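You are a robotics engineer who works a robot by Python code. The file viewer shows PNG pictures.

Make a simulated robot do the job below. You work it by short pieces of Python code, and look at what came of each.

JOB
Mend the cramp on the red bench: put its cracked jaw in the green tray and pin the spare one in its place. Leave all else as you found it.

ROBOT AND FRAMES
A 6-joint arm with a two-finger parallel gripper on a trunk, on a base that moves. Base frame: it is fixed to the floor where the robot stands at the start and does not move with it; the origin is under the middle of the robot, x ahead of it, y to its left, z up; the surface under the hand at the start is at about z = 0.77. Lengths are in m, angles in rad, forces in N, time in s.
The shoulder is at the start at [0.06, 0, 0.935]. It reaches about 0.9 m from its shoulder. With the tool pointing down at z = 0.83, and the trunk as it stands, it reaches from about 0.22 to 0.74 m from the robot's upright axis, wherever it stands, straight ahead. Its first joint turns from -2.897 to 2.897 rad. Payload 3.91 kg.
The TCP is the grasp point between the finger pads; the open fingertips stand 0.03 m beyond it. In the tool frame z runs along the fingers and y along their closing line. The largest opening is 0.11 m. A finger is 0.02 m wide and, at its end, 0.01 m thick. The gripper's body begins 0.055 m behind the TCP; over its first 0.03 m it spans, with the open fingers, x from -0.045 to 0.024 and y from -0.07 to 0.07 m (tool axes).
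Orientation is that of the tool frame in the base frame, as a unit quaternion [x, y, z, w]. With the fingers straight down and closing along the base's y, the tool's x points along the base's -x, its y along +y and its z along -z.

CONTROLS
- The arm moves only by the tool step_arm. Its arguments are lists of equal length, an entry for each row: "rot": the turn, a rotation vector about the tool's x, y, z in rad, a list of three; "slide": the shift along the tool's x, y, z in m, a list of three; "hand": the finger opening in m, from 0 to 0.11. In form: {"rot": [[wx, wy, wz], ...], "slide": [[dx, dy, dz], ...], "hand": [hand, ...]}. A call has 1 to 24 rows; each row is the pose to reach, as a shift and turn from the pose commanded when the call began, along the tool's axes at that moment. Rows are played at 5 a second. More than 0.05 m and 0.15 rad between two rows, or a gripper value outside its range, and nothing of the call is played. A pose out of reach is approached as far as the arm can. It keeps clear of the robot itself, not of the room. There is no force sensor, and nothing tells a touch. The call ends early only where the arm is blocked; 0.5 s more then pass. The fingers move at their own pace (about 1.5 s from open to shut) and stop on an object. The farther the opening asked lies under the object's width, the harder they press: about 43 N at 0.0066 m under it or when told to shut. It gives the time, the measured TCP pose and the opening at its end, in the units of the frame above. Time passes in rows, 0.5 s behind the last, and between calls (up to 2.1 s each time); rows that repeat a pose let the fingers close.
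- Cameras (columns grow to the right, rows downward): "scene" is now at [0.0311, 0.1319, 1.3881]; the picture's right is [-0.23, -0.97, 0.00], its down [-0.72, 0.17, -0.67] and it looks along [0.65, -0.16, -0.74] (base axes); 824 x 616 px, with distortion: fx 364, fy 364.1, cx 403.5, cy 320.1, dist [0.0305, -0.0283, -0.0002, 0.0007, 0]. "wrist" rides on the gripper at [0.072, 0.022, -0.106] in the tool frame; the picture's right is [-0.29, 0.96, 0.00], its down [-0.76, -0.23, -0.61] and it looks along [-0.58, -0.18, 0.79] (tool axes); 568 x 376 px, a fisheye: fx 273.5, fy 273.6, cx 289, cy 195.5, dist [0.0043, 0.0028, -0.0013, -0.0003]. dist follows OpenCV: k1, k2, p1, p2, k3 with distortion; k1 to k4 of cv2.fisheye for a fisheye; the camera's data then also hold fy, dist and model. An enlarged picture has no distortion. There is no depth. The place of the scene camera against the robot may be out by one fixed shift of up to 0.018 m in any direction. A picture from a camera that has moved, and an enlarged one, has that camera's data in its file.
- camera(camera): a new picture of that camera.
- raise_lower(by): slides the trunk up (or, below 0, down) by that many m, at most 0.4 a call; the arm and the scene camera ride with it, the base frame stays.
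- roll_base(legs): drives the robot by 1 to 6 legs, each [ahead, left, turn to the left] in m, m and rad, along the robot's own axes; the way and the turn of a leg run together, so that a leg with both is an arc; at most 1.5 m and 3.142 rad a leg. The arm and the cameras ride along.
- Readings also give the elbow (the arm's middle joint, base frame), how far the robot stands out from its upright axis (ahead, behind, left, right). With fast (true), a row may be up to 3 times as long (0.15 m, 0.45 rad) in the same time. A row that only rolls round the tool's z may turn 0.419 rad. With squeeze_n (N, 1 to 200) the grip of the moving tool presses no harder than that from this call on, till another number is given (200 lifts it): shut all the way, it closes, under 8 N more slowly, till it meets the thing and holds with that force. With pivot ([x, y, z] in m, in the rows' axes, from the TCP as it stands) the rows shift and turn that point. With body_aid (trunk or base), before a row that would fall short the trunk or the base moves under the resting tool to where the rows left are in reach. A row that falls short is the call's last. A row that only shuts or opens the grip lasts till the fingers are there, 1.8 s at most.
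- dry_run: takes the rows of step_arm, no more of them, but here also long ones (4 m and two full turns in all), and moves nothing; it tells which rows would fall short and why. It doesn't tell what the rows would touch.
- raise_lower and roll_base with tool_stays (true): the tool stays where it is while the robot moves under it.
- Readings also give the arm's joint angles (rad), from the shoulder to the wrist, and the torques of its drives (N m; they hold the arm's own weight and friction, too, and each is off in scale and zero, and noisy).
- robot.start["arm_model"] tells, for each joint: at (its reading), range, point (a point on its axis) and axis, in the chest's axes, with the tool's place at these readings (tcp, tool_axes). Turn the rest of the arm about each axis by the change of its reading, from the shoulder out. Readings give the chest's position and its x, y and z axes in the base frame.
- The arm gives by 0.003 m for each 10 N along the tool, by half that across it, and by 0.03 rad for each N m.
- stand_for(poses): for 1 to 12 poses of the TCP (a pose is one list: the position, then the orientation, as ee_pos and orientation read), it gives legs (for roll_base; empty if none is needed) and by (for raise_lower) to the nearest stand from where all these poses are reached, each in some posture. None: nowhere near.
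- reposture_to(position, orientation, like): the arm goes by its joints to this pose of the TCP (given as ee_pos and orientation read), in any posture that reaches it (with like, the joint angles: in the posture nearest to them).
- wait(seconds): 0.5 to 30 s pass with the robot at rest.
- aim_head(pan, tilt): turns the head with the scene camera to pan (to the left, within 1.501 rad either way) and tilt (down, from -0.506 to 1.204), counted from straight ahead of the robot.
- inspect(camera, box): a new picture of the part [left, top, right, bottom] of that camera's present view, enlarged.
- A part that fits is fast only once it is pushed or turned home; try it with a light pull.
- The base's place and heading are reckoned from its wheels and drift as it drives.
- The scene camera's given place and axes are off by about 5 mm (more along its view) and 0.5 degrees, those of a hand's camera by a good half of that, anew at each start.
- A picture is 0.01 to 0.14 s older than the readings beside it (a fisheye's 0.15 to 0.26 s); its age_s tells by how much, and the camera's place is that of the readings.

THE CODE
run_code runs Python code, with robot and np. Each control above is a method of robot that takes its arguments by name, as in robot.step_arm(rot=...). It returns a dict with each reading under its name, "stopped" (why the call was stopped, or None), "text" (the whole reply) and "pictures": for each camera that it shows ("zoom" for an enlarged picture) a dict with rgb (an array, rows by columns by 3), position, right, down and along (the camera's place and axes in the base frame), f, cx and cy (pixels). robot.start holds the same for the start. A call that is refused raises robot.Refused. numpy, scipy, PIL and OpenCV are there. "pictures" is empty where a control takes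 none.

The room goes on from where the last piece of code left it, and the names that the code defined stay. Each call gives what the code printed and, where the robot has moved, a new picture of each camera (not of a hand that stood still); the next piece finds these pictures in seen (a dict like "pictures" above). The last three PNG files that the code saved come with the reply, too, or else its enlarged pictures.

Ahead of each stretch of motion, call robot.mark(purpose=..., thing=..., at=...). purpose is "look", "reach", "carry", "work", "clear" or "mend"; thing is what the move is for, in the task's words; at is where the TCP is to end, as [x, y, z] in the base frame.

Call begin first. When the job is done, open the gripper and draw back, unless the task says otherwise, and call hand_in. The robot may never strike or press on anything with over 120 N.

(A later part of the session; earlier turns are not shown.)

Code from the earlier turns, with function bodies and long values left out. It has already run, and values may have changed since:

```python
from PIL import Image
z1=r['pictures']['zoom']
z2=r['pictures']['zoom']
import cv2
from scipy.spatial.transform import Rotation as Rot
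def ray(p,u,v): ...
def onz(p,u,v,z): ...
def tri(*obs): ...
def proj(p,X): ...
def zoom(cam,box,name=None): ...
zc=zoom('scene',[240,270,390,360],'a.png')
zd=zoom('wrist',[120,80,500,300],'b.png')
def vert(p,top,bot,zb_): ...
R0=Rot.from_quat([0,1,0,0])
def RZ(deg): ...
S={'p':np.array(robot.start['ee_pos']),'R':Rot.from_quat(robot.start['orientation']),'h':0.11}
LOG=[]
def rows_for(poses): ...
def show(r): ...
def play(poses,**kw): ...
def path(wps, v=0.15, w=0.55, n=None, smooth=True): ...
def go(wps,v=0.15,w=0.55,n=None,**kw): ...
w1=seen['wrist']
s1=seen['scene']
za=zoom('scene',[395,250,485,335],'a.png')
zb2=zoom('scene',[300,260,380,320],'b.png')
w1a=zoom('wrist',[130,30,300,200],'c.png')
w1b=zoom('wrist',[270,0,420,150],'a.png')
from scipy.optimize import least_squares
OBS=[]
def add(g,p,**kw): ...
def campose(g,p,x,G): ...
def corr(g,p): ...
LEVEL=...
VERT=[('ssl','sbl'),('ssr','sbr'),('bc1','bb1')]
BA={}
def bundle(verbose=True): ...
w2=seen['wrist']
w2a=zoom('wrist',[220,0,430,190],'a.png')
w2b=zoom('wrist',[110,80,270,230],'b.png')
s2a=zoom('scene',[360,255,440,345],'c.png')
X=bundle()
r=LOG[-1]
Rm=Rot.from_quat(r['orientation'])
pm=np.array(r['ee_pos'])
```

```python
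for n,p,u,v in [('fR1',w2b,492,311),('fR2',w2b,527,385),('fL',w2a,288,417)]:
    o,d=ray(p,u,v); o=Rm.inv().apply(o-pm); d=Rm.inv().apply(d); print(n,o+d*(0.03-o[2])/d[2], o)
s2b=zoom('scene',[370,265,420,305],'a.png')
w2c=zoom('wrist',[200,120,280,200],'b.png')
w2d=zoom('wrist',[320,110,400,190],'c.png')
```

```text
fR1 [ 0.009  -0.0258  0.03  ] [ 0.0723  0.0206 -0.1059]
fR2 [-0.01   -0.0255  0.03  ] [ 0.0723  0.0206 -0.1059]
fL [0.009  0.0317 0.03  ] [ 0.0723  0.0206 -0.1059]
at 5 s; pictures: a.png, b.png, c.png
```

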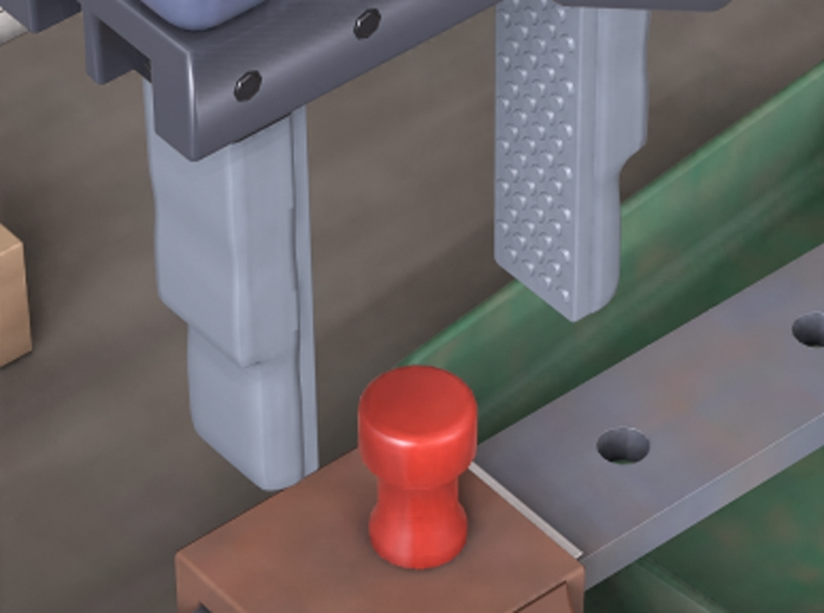

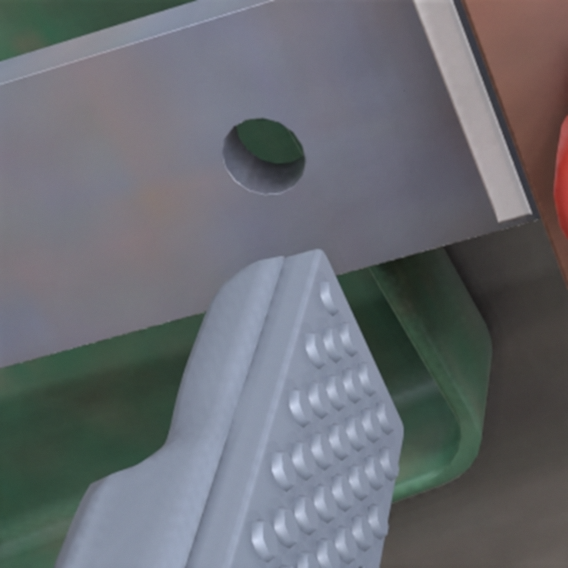

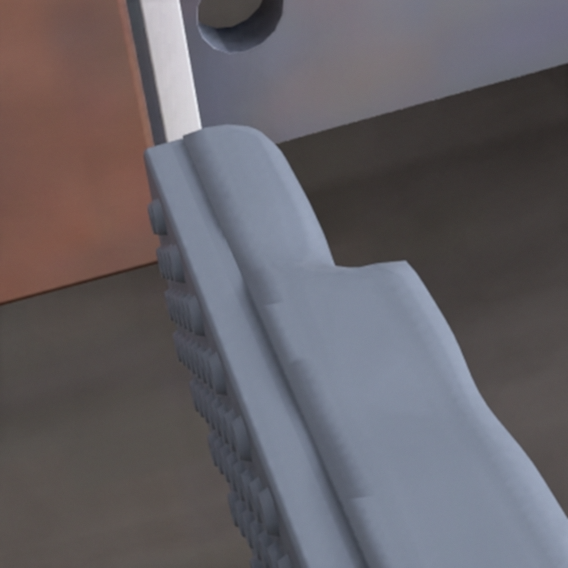

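```python
OBS[:]=[o for o in OBS if o[0] not in('fL','fR1','fR2')]
POSE={'W0':robot.start,'W1':LOG[0],'W2':LOG[1]}
FING=[('W0','w',z2,1,-1,84,229),('W0','w',z2,-1,-1,129,305),('W0','w',zd,1,1,363,194),
('W1','w',w1a,1,-1,386,454),('W1','w',w1a,-1,-1,421,520),('W1','w',w1b,1,1,262,492),
('W2','w',w2c,1,-1,321,250),('W2','w',w2c,-1,-1,404,432),('W2','w',w2d,1,1,146,151),
('W2','s',s2b,1,-1,576,321),('W2','s',s2b,-1,-1,495,260),('W2','s',s2b,1,1,318,469),
('W1','s',za,1,-1,303,70),('W1','s',za,-1,-1,252,33),('W1','s',za,1,1,87,187),
('W0','s',zc,1,1,231,457)]
def cdir(p,u,v):
    o,d=ray(p,u,v); return np.stack([p['right'],p['down'],p['along']],1).T@d
def bundle(verbose=True):
    N=sorted({o[0] for o in OBS}); G=sorted({o[1] for o in OBS if o[1][0]!='S'}); k=12+6*len(G)
    X0=[]
    for n in N:
        o=[o for o in OBS if o[0]==n][0]; X0.append(BA['X'][n] if n in BA.get('X',{}) else onz(o[2],o[3],o[4],0.81))
    D=[cdir(*o[2:]) for o in OBS]; DF=[cdir(f[2],f[5],f[6]) for f in FING]
    def res(x):
        X=dict(zip(N,x[k+3:].reshape(-1,3))); r=[]; a,b,c_=x[k:k+3]; C={}
        for (n,g,p,u,v),d in zip(OBS,D):
            if g not in C: C[g]=campose(g,p,x,G)
            pos,Rc=C[g]; c=Rc.T@(X[n]-pos); c/=np.linalg.norm(c)
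            r+=list(np.cross(c,d)/(0.0007 if g[0]=='S' else 0.0013))
        for (g,cam,p,sx,sy,u,v),d in zip(FING,DF):
            P=POSE[g]; e=x[12+6*G.index(g):18+6*G.index(g)]
            pt=np.array(P['ee_pos'])+Rot.from_quat(P['orientation']).apply([sx*a,sy*(P['opening']/2+b),c_])
            c0=np.array([o[2]['position'] for o in OBS if o[1]==g][0])
            pt=c0+e[:3]+Rot.from_rotvec(e[3:]).apply(pt-c0)
            pos,Rc=C['S' if cam=='s' else g]; c=Rc.T@(pt-pos); c/=np.linalg.norm(c)
            r+=list(np.cross(c,d)/(0.0009 if cam=='s' else 0.002))
        r+=[(a-0.0095)/0.0005,(b-0.001)/0.001,(c_-0.03)/0.0007]
        r+=list(x[:3]/0.003)+list(x[3:6]/0.005)+list(x[6:9]/0.012)+list(x[9:12]/0.009)
        for i in range(len(G)): r+=list(x[12+6*i:15+6*i]/0.0007)+list(x[15+6*i:18+6*i]/0.002)
        for L in LEVEL:
            L=[a for a in L if a in X]
            if L: z=np.array([X[a][2] for a in L]); r+=list((z-z.mean())/0.0002)
        for a,b in VERT: r+=list((X[a]-X[b])[:2]/0.0003)
        return np.array(r)
    s=least_squares(res,np.r_[np.zeros(k),0.0095,0.001,0.03,np.ravel(X0)],loss='soft_l1',x_scale=0.001)
    BA.update(x=s.x[:k],G=G,X=dict(zip(N,s.x[k+3:].reshape(-1,3))))
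    rr=res(s.x); r=rr[:3*len(OBS)].reshape(-1,3); rf=rr[3*len(OBS):3*len(OBS)+3*len(FING)].reshape(-1,3)
    if verbose:
        print('wrist mount',s.x[:6],'scene',s.x[6:12],'finger',s.x[k:k+3]); print(dict(zip(G,np.round(s.x[12:k].reshape(-1,6)*1000,1).tolist())))
        print('bad',[(o[0],o[1],round(float(e),1)) for o,e in zip(OBS,np.linalg.norm(r,axis=1)) if e>1.5],'rms',np.sqrt((r**2).sum(1).mean()))
        print('fing',np.linalg.norm(rf,axis=1).round(1))
        for n in N: print(n,BA['X'][n])
    return BA['X']
X=bundle()
```

```text
wrist mount [-0.0023  0.0008 -0.0026  0.0034 -0.005   0.0007] scene [-0.0154  0.0038 -0.004  -0.0053 -0.0035 -0.0036] finger [0.0099 0.0019 0.0301]
{'W0': [-0.2, 0.1, 0.1, 0.4, -0.3, 0.5], 'W1': [-0.0, 0.3, -0.2, -1.1, 1.4, -0.2], 'W2': [0.3, -0.5, 0.0, 0.0, -0.6, -0.2]}
bad [('sfl', 'W0', 1.5), ('ssr', 'W0', 1.8), ('j3', 'W0', 2.6), ('j1', 'W1', 3.0), ('jt2', 'W1', 1.8), ('jt1', 'S', 1.5), ('j1', 'W2', 1.6), ('j3', 'S', 1.8)] rms 0.8213054801429621
fing [1.3 1.2 1.4 6.  4.5 6.7 5.1 5.1 5.6 1.9 2.1 2.5 0.9 0.9 2.1 0.7]
b1 [0.6665 0.1038 0.8148]
b2 [0.6397 0.1576 0.8148]
bb1 [0.6667 0.0706 0.787 ]
bc1 [0.6667 0.0705 0.8148]
bc2 [0.6931 0.084  0.8148]
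bc3 [0.6127 0.1771 0.8148]
bc4 [0.6384 0.1907 0.8148]
h1 [0.4906 0.1047 0.8501]
h2 [0.5111 0.0642 0.8501]
h4 [ 0.5519 -0.0164  0.85  ]
h5 [ 0.5723 -0.0567  0.8501]
j1 [0.5379 0.0631 0.8561]
j2 [0.4965 0.0432 0.8561]
j3 [ 0.5183 -0.0006  0.8561]
j4 [0.5601 0.02   0.8561]
jt1 [0.4468 0.0183 0.8562]
jt2 [0.4526 0.0067 0.8561]
rt [0.5309 0.0237 0.8878]
sbl [0.4295 0.0779 0.787 ]
sbr [0.4087 0.0379 0.787 ]
sfl [0.4734 0.0554 0.8105]
sfr [0.4519 0.0151 0.8104]
sh [0.4336 0.05   0.8104]
ssl [0.4296 0.0778 0.8104]
ssr [0.4088 0.0379 0.8105]
st1 [0.499  0.1036 0.8104]
st2 [0.4884 0.1099 0.8104]
yt [ 0.5868 -0.0894  0.8812]
at 5 s; pictures: none, as the robot has not moved
```

```python
for g,cam,p,sx,sy,u,v in FING:
    P=POSE[g];Rm=Rot.from_quat(P['orientation']); pm=np.array(P['ee_pos'])
    o,d=ray(p,u,v); o=Rm.inv().apply(o-pm); d=Rm.inv().apply(d); print(g,cam,sx,sy,P['opening']/2,o+d*(0.03-o[2])/d[2], o)
```

```text
W0 w 1 -1 0.0551 [ 0.0091 -0.0529  0.03  ] [ 0.072   0.0207 -0.1058]
W0 w -1 -1 0.0551 [-0.0103 -0.0528  0.03  ] [ 0.072   0.0207 -0.1058]
W0 w 1 1 0.0551 [0.0094 0.0587 0.03  ] [ 0.072   0.0207 -0.1058]
W1 w 1 -1 0.03485 [ 0.0066 -0.0331  0.03  ] [ 0.0704  0.0205 -0.1071]
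W1 w -1 -1 0.03485 [-0.0122 -0.0325  0.03  ] [ 0.0704  0.0205 -0.1071]
W1 w 1 1 0.03485 [0.0067 0.0387 0.03  ] [ 0.0704  0.0205 -0.1071]
W2 w 1 -1 0.0253 [ 0.0091 -0.0255  0.03  ] [ 0.0723  0.0206 -0.1059]
W2 w -1 -1 0.0253 [-0.0102 -0.0255  0.03  ] [ 0.0723  0.0206 -0.1059]
W2 w 1 1 0.0253 [0.0091 0.0312 0.03  ] [ 0.0723  0.0206 -0.1059]
W2 s 1 -1 0.0253 [-0.0029 -0.0342  0.03  ] [ 0.4026  0.32   -0.4601]
W2 s -1 -1 0.0253 [-0.0225 -0.0338  0.03  ] [ 0.4026  0.32   -0.4601]
W2 s 1 1 0.0253 [-0.0033  0.0184  0.03  ] [ 0.4026  0.32   -0.4601]
W1 s 1 -1 0.03485 [-0.0047 -0.0437  0.03  ] [ 0.3805  0.336  -0.3988]
W1 s -1 -1 0.03485 [-0.0247 -0.0439  0.03  ] [ 0.3805  0.336  -0.3988]
W1 s 1 1 0.03485 [-0.0054  0.0279  0.03  ] [ 0.3805  0.336  -0.3988]
W0 s 1 1 0.0551 [-0.0064  0.057   0.03  ] [ 0.3327 -0.0294 -0.3566]
at 5 s; pictures: none, as the robot has not moved
```

```python
r=robot.wait(seconds=0.5); show(r); rW3=r
w3=robot.camera(camera='wrist')['pictures']['wrist']
print(w3['position'],w2['position'],w2a['position'],w3['along'],w2['along'],np.abs(w3['rgb'].astype(int)-w2['rgb']).mean())
w3a=zoom('wrist',[220,0,430,190],'a.png')
w3b=zoom('wrist',[110,80,270,230],'b.png')
w3d=zoom('wrist',[320,110,400,190],'c.png')
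```

```text
t 5.5 pos [0.5331, 0.0262, 0.9259] err mm [1.1 1.7 0.9] rpy [-0.03  0.36 26.82] open 0.0506 stopped None
   q [-0.052, 0.546, 0.0, 1.333, -0.003, 1.267, -0.417] tau [-0.02, -22.5, -0.16, -5.09, 0.08, 0.05, 0.0] chest z 0.935
[0.4599 0.0123 1.0321] [0.4599 0.0123 1.0321] [0.4599 0.0123 1.0321] [ 0.5942  0.103  -0.7977] [ 0.5941  0.1029 -0.7978] 7.082457733992608
at 6 s; pictures: scene, wrist, a.png, b.png, c.png
```

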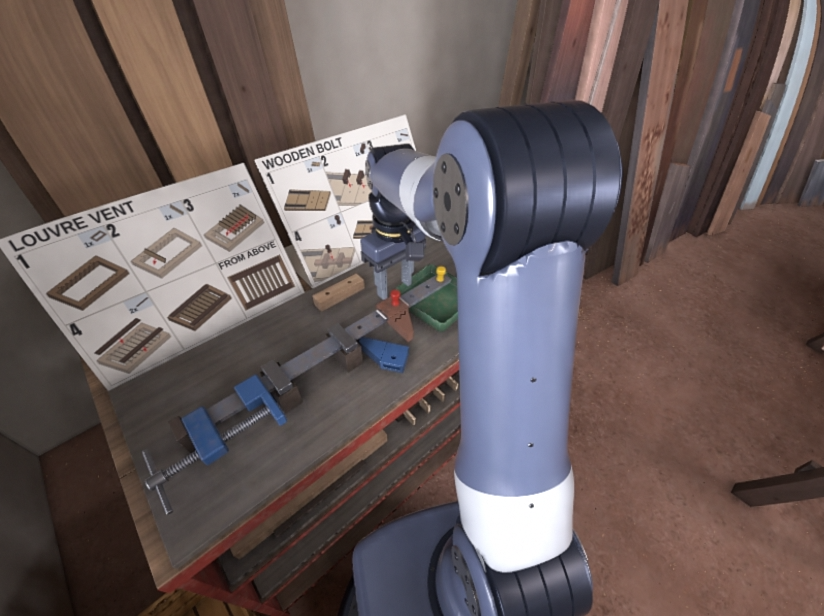

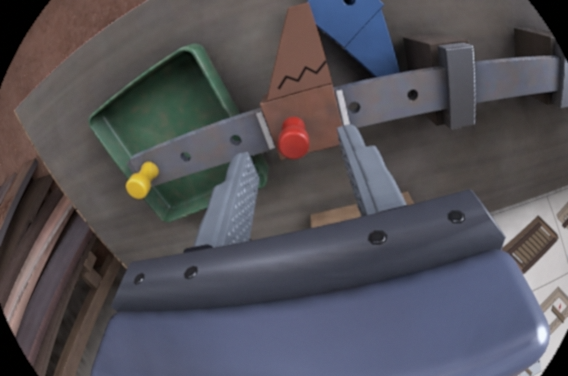

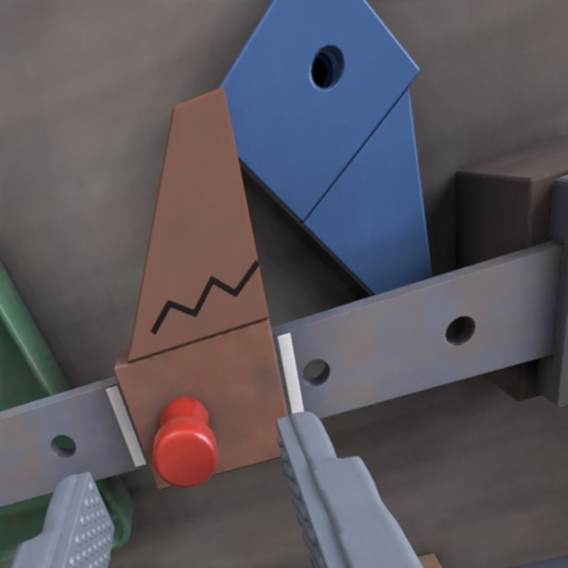

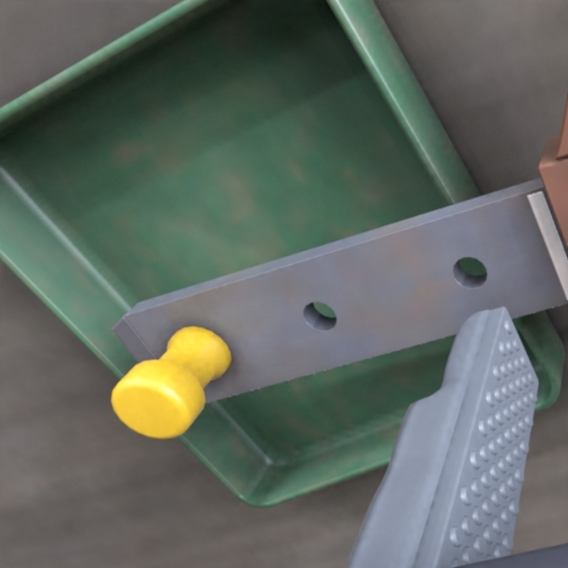

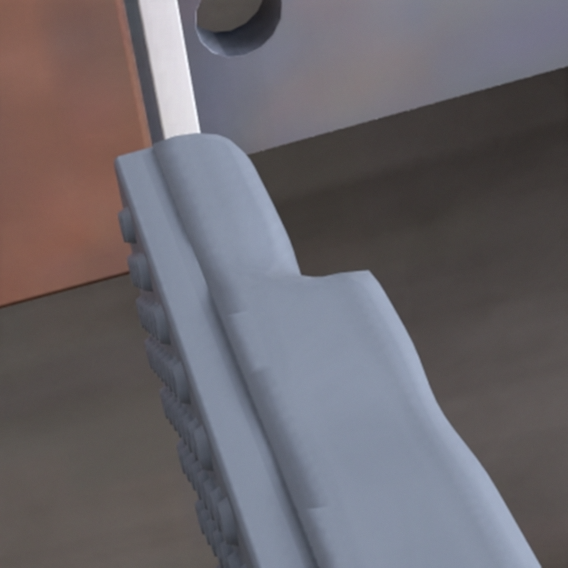

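```python
OBS[:]=[o for o in OBS if o[1]!='W2']
add('W2',w3a,sh=(326,67),ssl=(419,71),sfl=(303,222),h1=(460,330),h2=(315,372),h4=(63,446),j2=(268,319),j3=(116,366),j4=(160,490),jt1=(223,88),jt2=(173,108),rt=(185,458))
add('W2',w3b,h4=(470,272),h5=(320,316),yt=(152,405))
OBS[:]=[o for o in OBS if not (o[0]=='j1' and o[1]=='W1') and not (o[0]=='j3' and o[1]=='W0')]
Rm=Rot.from_quat(rW3['orientation']); pm=np.array(rW3['ee_pos'])
CAMP=Rm.inv().apply(w3['position']-pm); CAMR=Rm.inv().as_matrix()@np.stack([w3['right'],w3['down'],w3['along']],1)
def toolpose(p):
    Rt=Rot.from_matrix(np.stack([p['right'],p['down'],p['along']],1)@CAMR.T); return np.array(p['position'])-Rt.apply(CAMP),Rt
pt,Rt=toolpose(w1); print(pt,(Rt*R0.inv()).as_euler('xyz',degrees=True))
POSE['W1']=dict(ee_pos=pt,orientation=Rt.as_quat(),opening=0.0697); POSE['W2']=rW3
FING[:]=[f for f in FING if not (f[0]=='W2' and f[1]=='w')]+[('W2','w',w3b,1,-1,504,307),('W2','w',w3b,-1,-1,538,381),('W2','w',w3d,1,1,116,159)]
X=bundle()
```

```text
[0.5246 0.0044 0.9908] [ 0.1095 -0.0445 26.8384]
wrist mount [-0.0024  0.0009 -0.0005  0.002  -0.0027  0.0001] scene [-0.0106  0.0024 -0.0059 -0.0061 -0.0014  0.0001] finger [0.0096 0.0008 0.03  ]
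{'W0': [0.2, -0.0, 0.2, 0.4, 0.0, 0.3], 'W1': [-0.1, 0.3, -1.1, -0.1, 0.2, 0.4], 'W2': [-0.1, -0.3, 0.5, -0.4, -0.1, -0.4]}
bad [('jt2', 'W1', 1.6), ('j3', 'S', 1.5)] rms 0.6736715838617884
fing [0.7 1.3 1.  0.7 1.2 0.3 0.7 0.7 0.6 1.2 0.5 0.8 0.7 0.3 0.6 0.7]
b1 [0.667  0.1046 0.8145]
b2 [0.6399 0.158  0.8144]
bb1 [0.6672 0.0715 0.7869]
bc1 [0.6672 0.0714 0.8144]
bc2 [0.6935 0.0849 0.8144]
bc3 [0.6131 0.1772 0.8144]
bc4 [0.6385 0.1909 0.8144]
h1 [0.4919 0.1048 0.8501]
h2 [0.5122 0.0645 0.8501]
h4 [ 0.553  -0.0154  0.8501]
h5 [ 0.5733 -0.0553  0.8501]
j1 [0.538  0.0637 0.8564]
j2 [0.4977 0.0435 0.8564]
j3 [0.5194 0.0002 0.8565]
j4 [0.5608 0.0207 0.8565]
jt1 [0.4486 0.0187 0.8565]
jt2 [0.4543 0.0072 0.8564]
rt [0.5317 0.0243 0.8879]
sbl [0.4314 0.078  0.7869]
sbr [0.4109 0.0381 0.7869]
sfl [0.475  0.0557 0.8104]
sfr [0.4537 0.0155 0.8103]
sh [0.4355 0.0503 0.8103]
ssl [0.4314 0.078  0.8103]
ssr [0.4109 0.0381 0.8104]
st1 [0.5003 0.1037 0.8103]
st2 [0.4897 0.1099 0.8103]
yt [ 0.5868 -0.0873  0.8817]
at 6 s; pictures: none, as the robot has not moved
```

```python
S['p']=S['p']+np.array([0.0008,0.0012,0.0008])
def settle():
    r=robot.wait(seconds=0.5); LOG.append(r); show(r); return r
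RP=np.array([0.532,0.0244,0.894])
P=path([(RP,RZ(27.1),0.032)],v=0.06)
r=play(P+[(RP,RZ(27.1),0.0)])
r=settle()
g1a=zoom('wrist',[240,90,360,210],'a.png')
g1s=zoom('scene',[365,270,435,335],'b.png')
```

```text
t 7.5 pos [0.534, 0.0232, 0.8946] err mm [ 2.  -1.2  0.6] rpy [ 0.03  0.11 26.96] open 0.017 stopped None
   q [-0.049, 0.578, 0.0, 1.386, 0.0, 1.175, -0.421] tau [0.09, -22.88, 0.03, -4.61, 0.1, 0.01, 0.02] chest z 0.935
t 8.0 pos [0.534, 0.0232, 0.8946] err mm [ 2.  -1.2  0.6] rpy [ 0.03  0.11 26.96] open 0.017 stopped None
   q [-0.049, 0.578, 0.0, 1.386, 0.0, 1.175, -0.422] tau [0.0, -22.87, 0.01, -4.84, 0.07, 0.05, 0.02] chest z 0.9349
at 8 s; pictures: scene, wrist, a.png, b.png
```

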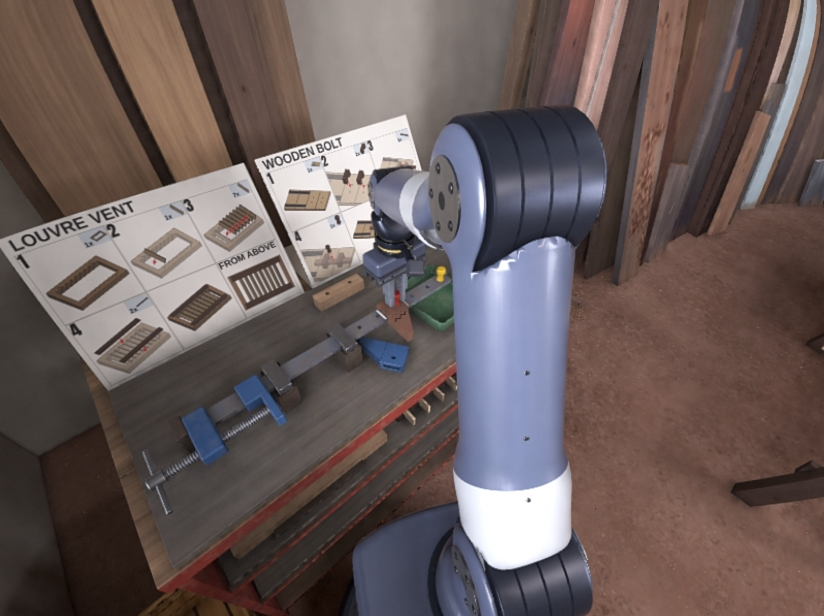

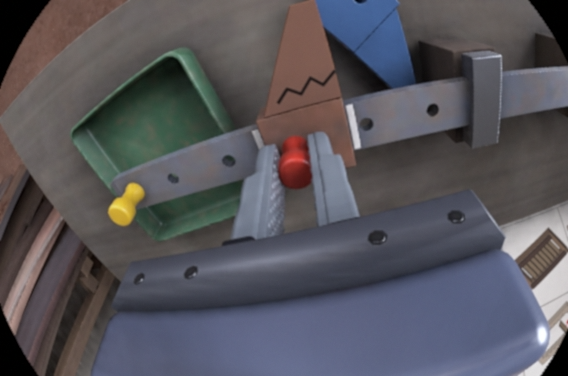

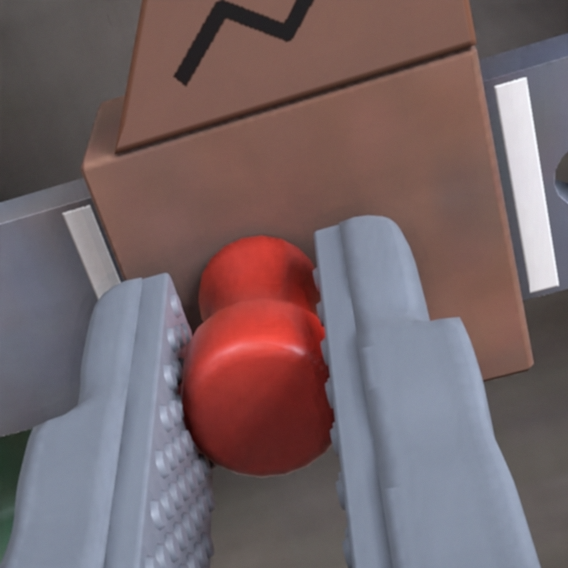

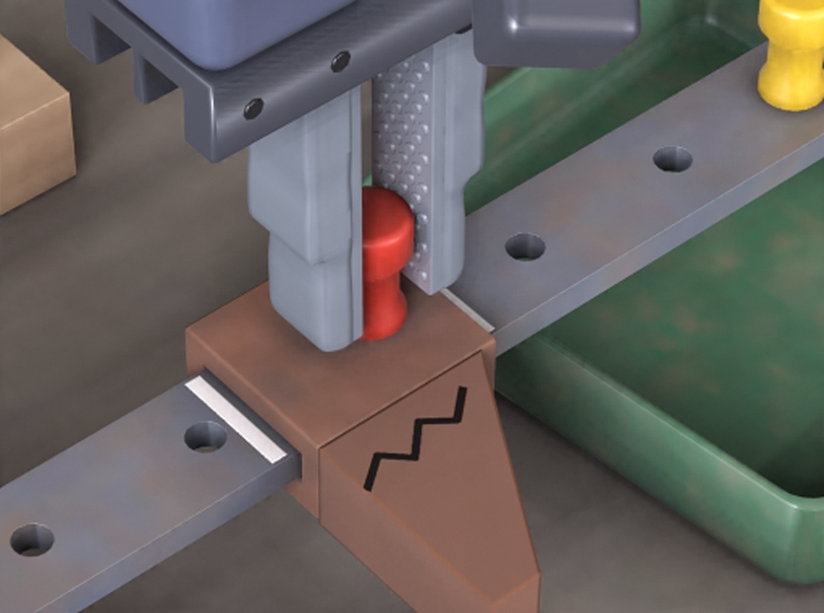

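```python
H3=(X['h2']+X['h4'])/2
d=X['h5']-X['h1']; UA=np.array([d[0],d[1],0])/np.linalg.norm(d[:2]); VA=np.array([-UA[1],UA[0],0]); ZA=np.array([0,0,1.])
YAW=np.degrees(np.arctan2(VA[1],VA[0])); print(H3,UA,VA,YAW)
def B(u,v,z): return np.array([H3[0],H3[1],0])+u*UA+v*VA+z*ZA
def toB(p): p=np.array(p); q=p-H3; return np.stack([q@UA,q@VA,p[...,2]],-1)
for n in X: print(n,toB(X[n]))
def cw(p): return corr('N',p)
def cs(p): return corr('S',p)
def ortho(p,z,u0,u1,v0,v1,res=0.0001,grid=0.01,name=None):
    us=np.arange(u0,u1,res); vs=np.arange(v1,v0,-res); U,V=np.meshgrid(us,vs)
    P=np.array([H3[0],H3[1],z])+U[...,None]*UA+V[...,None]*VA
    uv=proj(p,P.reshape(-1,3)).reshape(*U.shape,2).astype(np.float32)
    im=cv2.remap(p['rgb'],uv[...,0],uv[...,1],cv2.INTER_CUBIC); raw=im.copy()
    if grid:
        for u in np.arange(np.ceil(u0/grid),np.floor(u1/grid)+1)*grid:
            x=int(round((u-u0)/res)); im[::4,min(x,im.shape[1]-1)]=(0,255,0); cv2.putText(im,'%d'%round(u*1000),(x+2,12),0,0.4,(255,255,0),1)
        for v in np.arange(np.ceil(v0/grid),np.floor(v1/grid)+1)*grid:
            y=int(round((v1-v)/res)); im[min(y,im.shape[0]-1),::4]=(0,255,0); cv2.putText(im,'%d'%round(v*1000),(2,y-2),0,0.4,(255,255,0),1)
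    if name: Image.fromarray(im).save(name)
    return raw
g1b=zoom('wrist',[340,60,460,180],'a.png')
g1c=zoom('wrist',[95,115,255,245],'b.png')
```

```text
[0.5326 0.0245 0.8501] [ 0.4535 -0.8913  0.    ] [0.8913 0.4535 0.    ] 26.965346530429553
b1 [-0.0104  0.1561  0.8145]
b2 [-0.0703  0.1562  0.8144]
bb1 [0.0192 0.1413 0.7869]
bc1 [0.0192 0.1412 0.8144]
bc2 [0.0191 0.1708 0.8144]
bc3 [-0.0996  0.141   0.8144]
bc4 [-0.1003  0.1699  0.8144]
h1 [-0.09    0.0001  0.8501]
h2 [-0.0449 -0.0001  0.8501]
h4 [0.0449 0.0001 0.8501]
h5 [0.0896 0.0001 0.8501]
j1 [-0.0325  0.0226  0.8564]
j2 [-0.0327 -0.0225  0.8564]
j3 [ 0.0157 -0.0227  0.8565]
j4 [0.0162 0.0234 0.8565]
jt1 [-0.0329 -0.0775  0.8565]
jt2 [-0.0201 -0.0776  0.8564]
rt [-0.0002 -0.0008  0.8879]
sbl [-0.0935 -0.066   0.7869]
sbr [-0.0673 -0.1023  0.7869]
sfl [-0.0539 -0.0372  0.8104]
sfr [-0.0278 -0.0744  0.8103]
sh [-0.067  -0.0749  0.8103]
ssl [-0.0936 -0.0659  0.8103]
ssr [-0.0673 -0.1023  0.8104]
st1 [-0.0852  0.0071  0.8103]
st2 [-0.0956  0.0005  0.8103]
yt [ 0.1243 -0.0023  0.8817]
at 8 s; pictures: a.png, b.png
```

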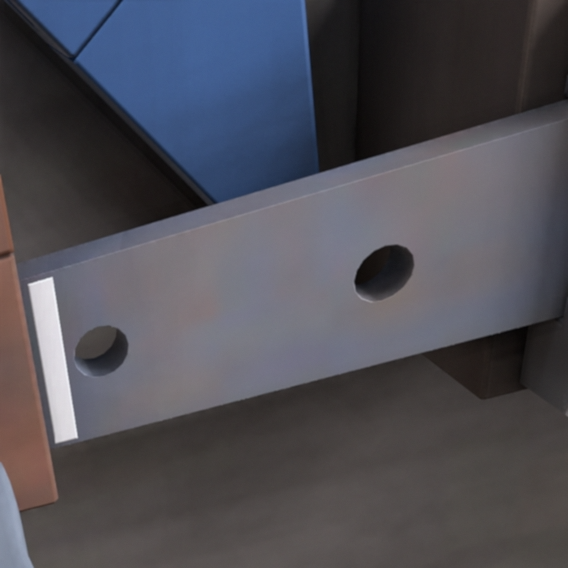

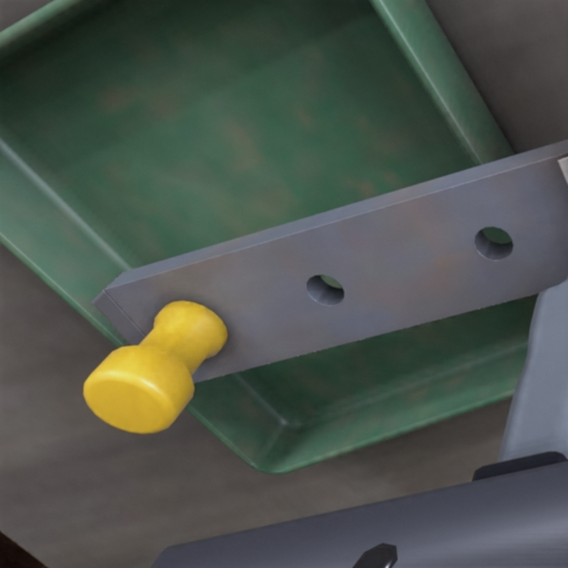

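```python
for n,p,u,v in [('h1',g1b,384,273),('h2',g1b,102,351),('h4',g1c,494,243),('h5',g1c,325,290)]:
    print(n,(toB(onz(cw(p),u,v,0.8501))-toB(X[n]))*1000)
print('yt',toB(onz(cw(g1c),131,395,0.8817)))
print('tcp reading',toB(LOG[-1]['ee_pos']),'cmd',toB(S['p']))
print('bar edges',[toB(onz(cw(g1c),u,v,0.8501)) for u,v in [(106,290),(94,302),(555,155),(530,297),(200,381)]])
```

```text
h1 [-0.3788 -0.8112  0.0106]
h2 [-0.4889 -0.6527  0.0295]
h4 [ 0.0938 -0.7379  0.0465]
h5 [ 0.5796 -0.7121  0.0261]
yt [ 0.123  -0.004   0.8817]
tcp reading [0.0018 0.0007 0.8946] cmd [-0.0002 -0.0006  0.894 ]
bar edges [array([ 0.1417, -0.0162,  0.8501]), array([ 0.1471, -0.0141,  0.8501]), array([ 0.0231, -0.0169,  0.8501]), array([0.0429, 0.0159, 0.8501]), array([0.1387, 0.0154, 0.8501])]
at 8 s; pictures: none, as the robot has not moved
```

```python
RY=RZ(27.1)
robot.mark(purpose='work',thing='red pin: pull it out of the jaw',at=(RP+[0,0,0.045]).tolist())
r=go([(RP+[0,0,0.045],RY,0.0)],v=0.045)
r=settle()
p1a=zoom('wrist',[240,70,360,190],'a.png')
p1s=zoom('scene',[365,255,435,325],'b.png')
```

```text
t 9.7 pos [0.5311, 0.0226, 0.9388] err mm [-0.9 -1.8 -0.2] rpy [ 0.    0.   26.96] open 0.017 stopped None
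   q [-0.047, 0.524, 0.0, 1.325, 0.0, 1.292, -0.422] tau [0.03, -22.07, 0.0, -5.09, 0.03, 0.07, 0.0] chest z 0.9349
t 10.2 pos [0.5311, 0.0225, 0.9384] err mm [-0.9 -1.9 -0.6] rpy [ 0.03  0.11 26.96] open 0.017 stopped None
   q [-0.047, 0.525, 0.0, 1.325, 0.0, 1.29, -0.422] tau [0.0, -22.06, -0.05, -5.17, 0.07, -0.05, 0.01] chest z 0.9349
at 10 s; pictures: scene, wrist, a.png, b.png
```

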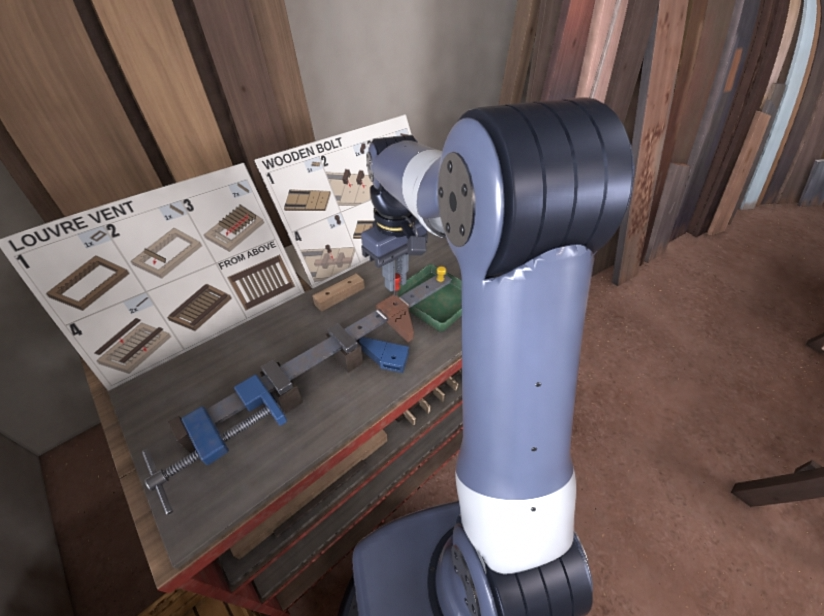

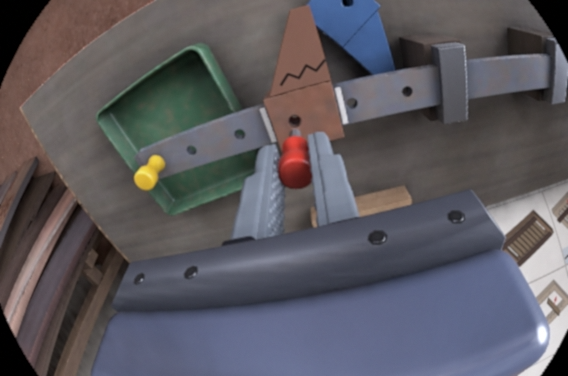

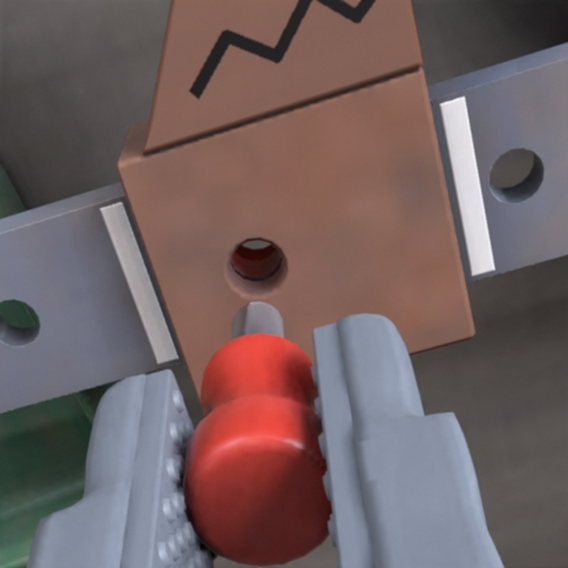

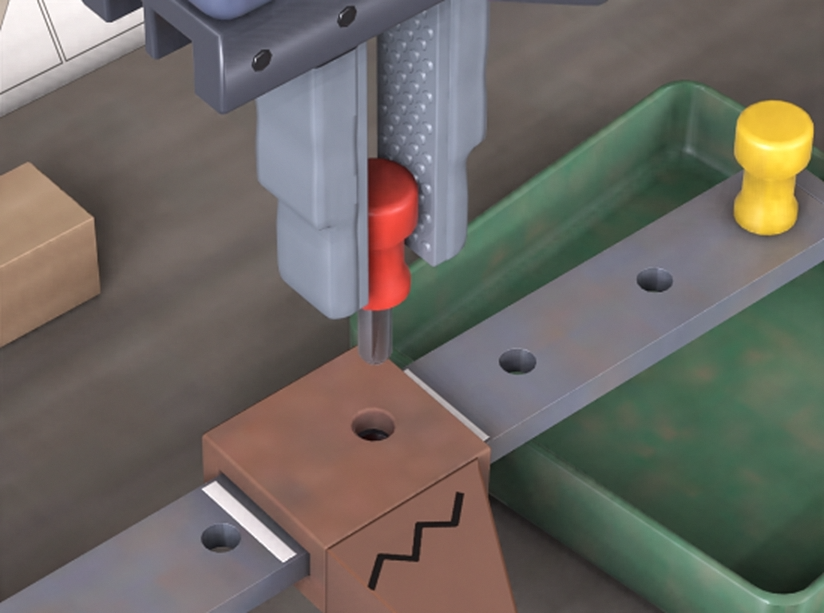

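```python
for n,p,u,v in [('h2',p1a,516,175),('h4',p1a,14,322)]:
    print(n,(toB(onz(cw(p),u,v,0.8501))-toB(X[n]))*1000)
print('jaw hole',toB(onz(cw(p1a),258,267,0.8565)),toB(onz(cs(p1s),373,424,0.8565)))
for n,p,u,v in [('j1',p1a,474,334),('j2',p1a,423,68),('j3',p1a,118,164)]:
    print(n,(toB(onz(cw(p),u,v,0.8565))))
print('tcp reading',toB(LOG[-1]['ee_pos']),'cmd',toB(S['p']))
T,e=tri((cw(p1a),259,317),(cs(p1s),376,355)); print('tip',toB(T),e)
pt,Rt=toolpose(p1a); print(Rt.inv().apply(T-pt))
T,e=tri((cw(p1a),260,502),(cs(p1s),376,179)); print('top',toB(T),e,Rt.inv().apply(T-pt))
p1b=zoom('wrist',[275,105,315,150],'a.png'); p1t=zoom('scene',[385,275,410,300],'b.png')
```

```text
h2 [ 0.9929 -1.082   0.0295]
h4 [ 0.6917 -1.4062  0.0465]
jaw hole [ 0.0005 -0.0009  0.8565] [0.0007 0.0007 0.8565]
j1 [-0.0319  0.0216  0.8565]
j2 [-0.032  -0.0236  0.8565]
j3 [ 0.017  -0.0237  0.8565]
tcp reading [ 0.0011 -0.0022  0.9384] cmd [-0.0002 -0.0006  0.939 ]
tip [-0.0001 -0.0026  0.8813] [0.0006, 0.0006]
[0.0009 0.0009 0.0568]
top [ 0.0004 -0.0031  0.9329] [0.001, 0.001] [0.0013 0.0003 0.0051]
at 10 s; pictures: a.png, b.png
```

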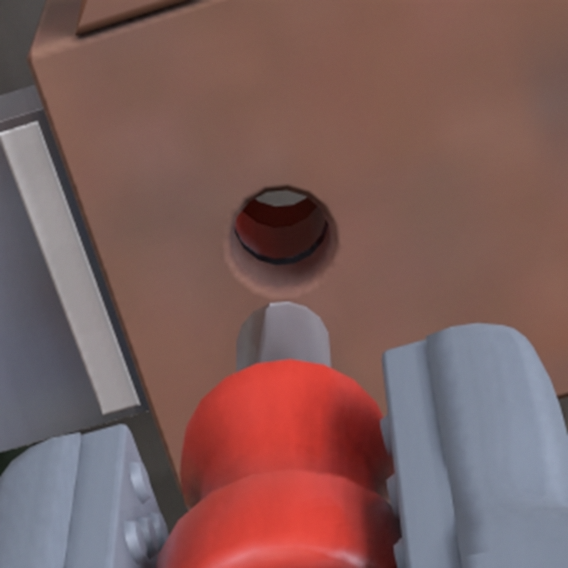

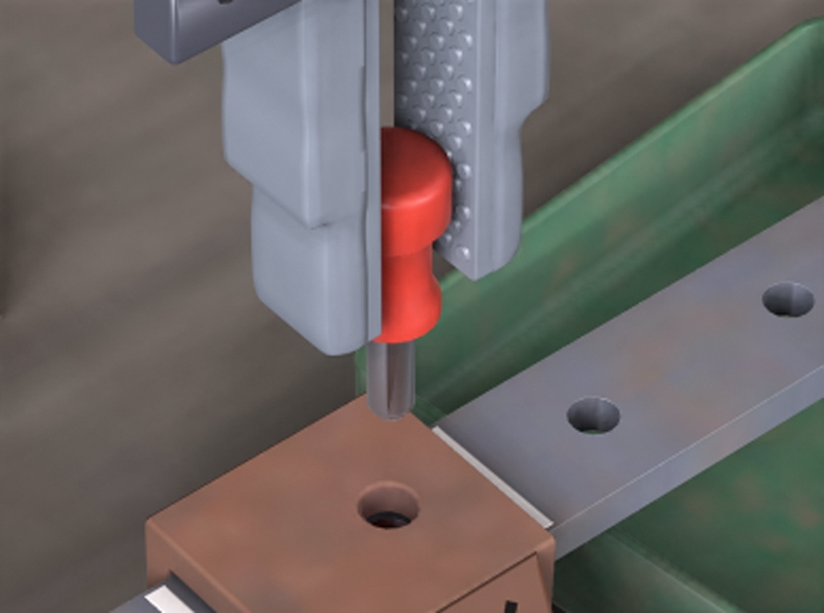

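```python
def loc(obs,verbose=True,sr=0.002):
    # obs: (pic,name or point,u,v); returns function that corrects pictures of this standstill
    p0=cw(obs[0][0]); Rc=np.stack([p0['right'],p0['down'],p0['along']],1); c0=p0['position']
    D=[cdir(p,u,v) for p,n,u,v in obs]; Pts=[X[n] if isinstance(n,str) else np.array(n) for p,n,u,v in obs]
    def res(e):
        R=Rot.from_rotvec(e[3:]).as_matrix()@Rc; r=[]
        for d,P in zip(D,Pts):
            c=R.T@(P-c0-e[:3]); r+=list(np.cross(c/np.linalg.norm(c),d)/0.001)
        return np.r_[r,e[:3]/0.001,e[3:]/sr]
    s=least_squares(res,np.zeros(6),x_scale=0.001); e=s.x
    def f(p):
        q=cw(p); q['position']=q['position']+e[:3]; Q=Rot.from_rotvec(e[3:])
        for k in('right','down','along'): q[k]=Q.apply(q[k])
        return q
    pt,Rt=toolpose(obs[0][0]); pt2=c0+e[:3]+Rot.from_rotvec(e[3:]).apply(pt-c0); Rt2=Rot.from_rotvec(e[3:])*Rt
    if verbose: print('read',toB(pt),'true',toB(pt2),'rpy',(Rt2*R0.inv()).as_euler('xyz',degrees=True),'res',np.linalg.norm(res(e)[:-6].reshape(-1,3),axis=1).round(1))
    f.p=pt2; f.R=Rt2
    return f
fg=loc([(g1b,'h1',384,273),(g1b,'h2',102,351),(g1c,'h4',494,243),(g1c,'h5',325,290)])
fp=loc([(p1a,'h2',516,175),(p1a,'h4',14,322),(p1a,'j2',423,68),(p1a,'j3',118,164)])
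T,e=tri((fp(p1b),284,335),(cs(p1t),391,405)); print('tip',toB(T),e,fp.R.inv().apply(T-fp.p))
T,e=tri((fp(p1a),260,502),(cs(p1t),394,160)); print('top',toB(T),e,fp.R.inv().apply(T-fp.p))
print('top at grip',toB(onz(fg(g1a),260,405,0.8879)))
```

```text
read [-0.0002 -0.0008  0.8955] true [-0.      0.0003  0.8947] rpy [-0.0231 -0.0731 26.9235] res [0.8 1.1 0.2 0.7]
read [ 0.0008 -0.0018  0.9381] true [-0.0001 -0.0008  0.9381] rpy [ 0.0231 -0.1516 26.8886] res [0.3 1.4 1.1 2. ]
tip [-0.0004 -0.0019  0.8817] [0.0, 0.0] [0.0012 0.0003 0.0564]
top [-0.0003 -0.0033  0.9335] [0.0001, 0.0001] [0.0025 0.0002 0.0046]
top at grip [ 0.0001 -0.0016  0.8879]
at 10 s; pictures: none, as the robot has not moved
```

```python
for u,v in [(135,290),(700,0),(50,335)]: print(toB(onz(cs(zb2),u,v,0.787)))
# side edge of the board: lower and upper corner, in the plane u=const
b0=onz(cs(s1),303,292,0.787); print(toB(b0))
o,d=ray(cs(s1),255,161); t=((b0-o)@UA)/(d@UA); print(toB(o+t*d))
for n,p,u,v in [('near-left',za,425,527),('near-right',za,693,300),('far-right',za,345,102)]: print(n,toB(onz(cs(p),u,v,0.812)))
print(toB(onz(cs(za),425,590,0.787)),vert(cs(za),(425,530),(425,590),0.787))
for n,u,v in [('near-left',368,130),('near-right',74,288),('far-right',285,553),('far-left',528,465)]: print(n,toB(onz(cw(w1a),u,v,0.812)))
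```

```text
[-0.0744  0.2207  0.787 ]
[0.0913 0.2223 0.787 ]
[-0.0973  0.2201  0.787 ]
[-0.0988  0.2249  0.787 ]
[-0.0988  0.2863  1.0756]
near-left [ 0.0658 -0.0723  0.812 ]
near-right [ 0.1981 -0.0581  0.812 ]
far-right [0.1814 0.0842 0.812 ]
[ 0.0654 -0.0756  0.787 ] (array([ 0.4948, -0.0681,  0.787 ]), array([ 0.4957, -0.066 ,  0.8134]))
near-left [ 0.061  -0.0777  0.812 ]
near-right [ 0.1965 -0.0626  0.812 ]
far-right [0.1824 0.0805 0.812 ]
far-left [0.0474 0.0676 0.812 ]
at 10 s; pictures: none, as the robot has not moved
```

```python
RB=B(-0.0703+0.0003,0.1562+0.0012,0.8145+0.0565)
robot.mark(purpose='carry',thing='red pin to the wooden pin block',at=(RB+[0,0,-0.017]).tolist())
r=go([(B(-0.04,0.09,0.93),RY,0.0),(B(-0.066,0.148,0.9),RY,0.0),(RB+[0,0,0.007],RY,0.0)],v=0.13)
r=settle()
q1a=zoom('wrist',[235,70,375,190],'a.png')
q1s=zoom('scene',[305,265,365,315],'b.png')
```

```text
t 12.8 pos [0.641, 0.1572, 0.8775] err mm [-0.1 -1.1 -0.5] rpy [ 0.03  0.11 26.96] open 0.017 stopped None
   q [-0.264, 0.937, 0.0, 0.82, 0.0, 1.382, -0.206] tau [0.03, -31.4, 0.06, -5.44, 0.06, 0.03, 0.01] chest z 0.9349
t 13.3 pos [0.641, 0.1571, 0.8775] err mm [-0.1 -1.2 -0.5] rpy [ 0.03  0.11 26.96] open 0.017 stopped None
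   q [-0.264, 0.937, 0.0, 0.82, 0.0, 1.382, -0.206] tau [-0.01, -31.85, 0.03, -5.28, 0.08, 0.0, 0.02] chest z 0.9349
at 13 s; pictures: scene, wrist, a.png, b.png
```

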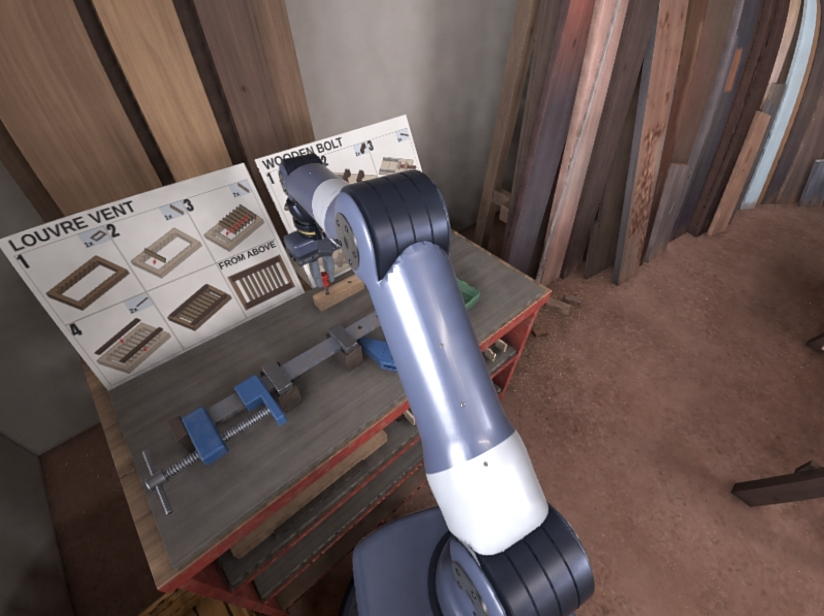

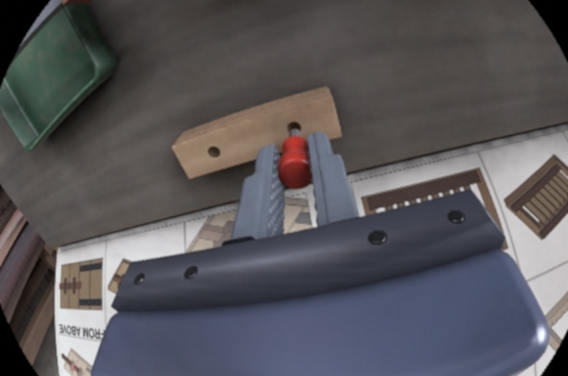

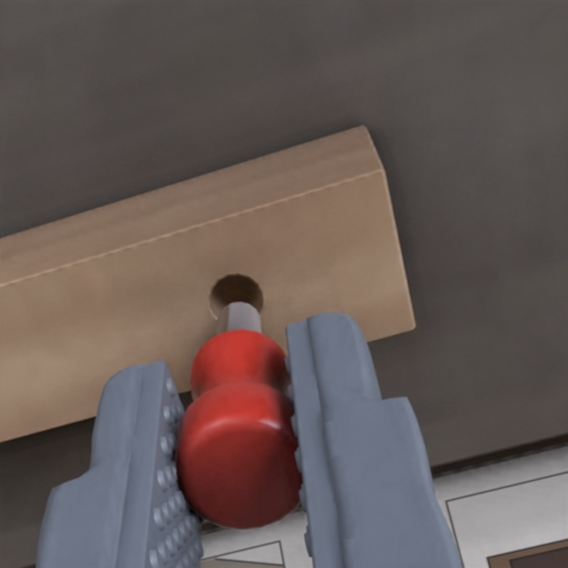

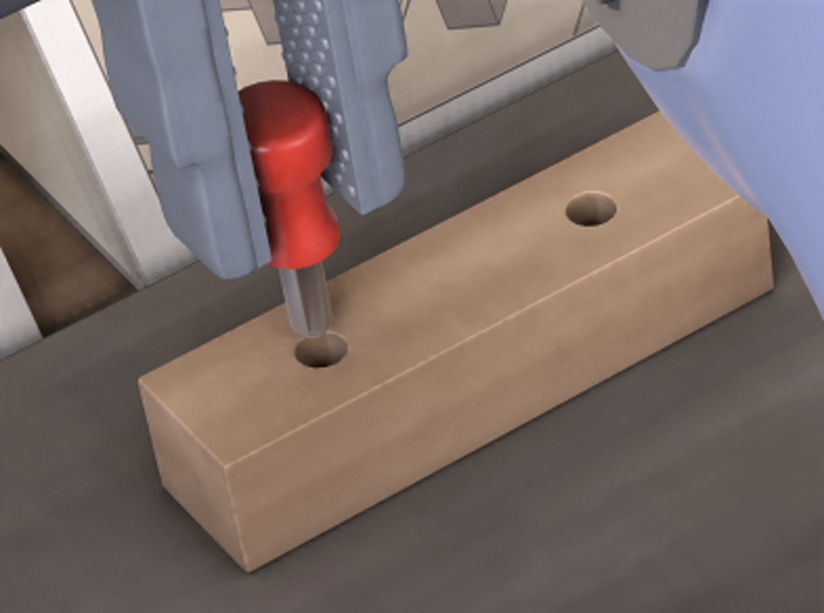

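```python
q1b=zoom('wrist',[160,100,280,200])
fq=loc([(q1a,'b2',236,299),(q1a,'bc3',384,170),(q1a,'bc4',415,328)])
Hh,e=tri((fq(q1a),236,299),(cs(q1s),321,350)); print('hole',toB(Hh),e)
T,e=tri((fq(q1a),239,317),(cs(q1s),310,326)); print('tip',toB(T),e,fq.R.inv().apply(T-fq.p))
print('cmd',toB(S['p']))
```

```text
read [-0.0706  0.1557  0.8779] true [-0.0703  0.1574  0.8777] rpy [-0.048  -0.0375 27.0708] res [2.8 1.9 3. ]
hole [-0.0704  0.1553  0.8153] [0.0, 0.0]
tip [-0.0707  0.1565  0.8207] [0.0003, 0.0003] [0.0009 0.0005 0.057 ]
cmd [-0.07    0.1574  0.878 ]
at 13 s; pictures: 050_zoom.png
```

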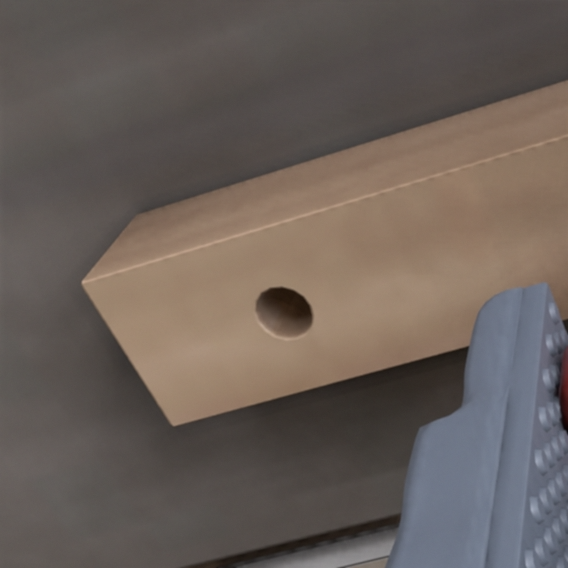

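```python
RB=B(-0.0698,0.1566,0.853)
r=go([(RB+[0,0,0.021],RY,0.0),(RB,RY,0.0)],v=0.035)
q2a=zoom('wrist',[235,70,375,190],'a.png')
q2s=zoom('scene',[305,265,365,315],'b.png')
```

```text
t 14.8 pos [0.64, 0.1563, 0.853] err mm [-0.5 -1.4  0. ] rpy [ 0.16  0.2  26.96] open 0.017 stopped None
   q [-0.26, 0.96, 0.0, 0.85, 0.002, 1.332, -0.209] tau [0.72, -30.45, 0.11, -5.52, -0.23, -0.69, 0.04] chest z 0.9349
at 15 s; pictures: scene, wrist, a.png, b.png
```

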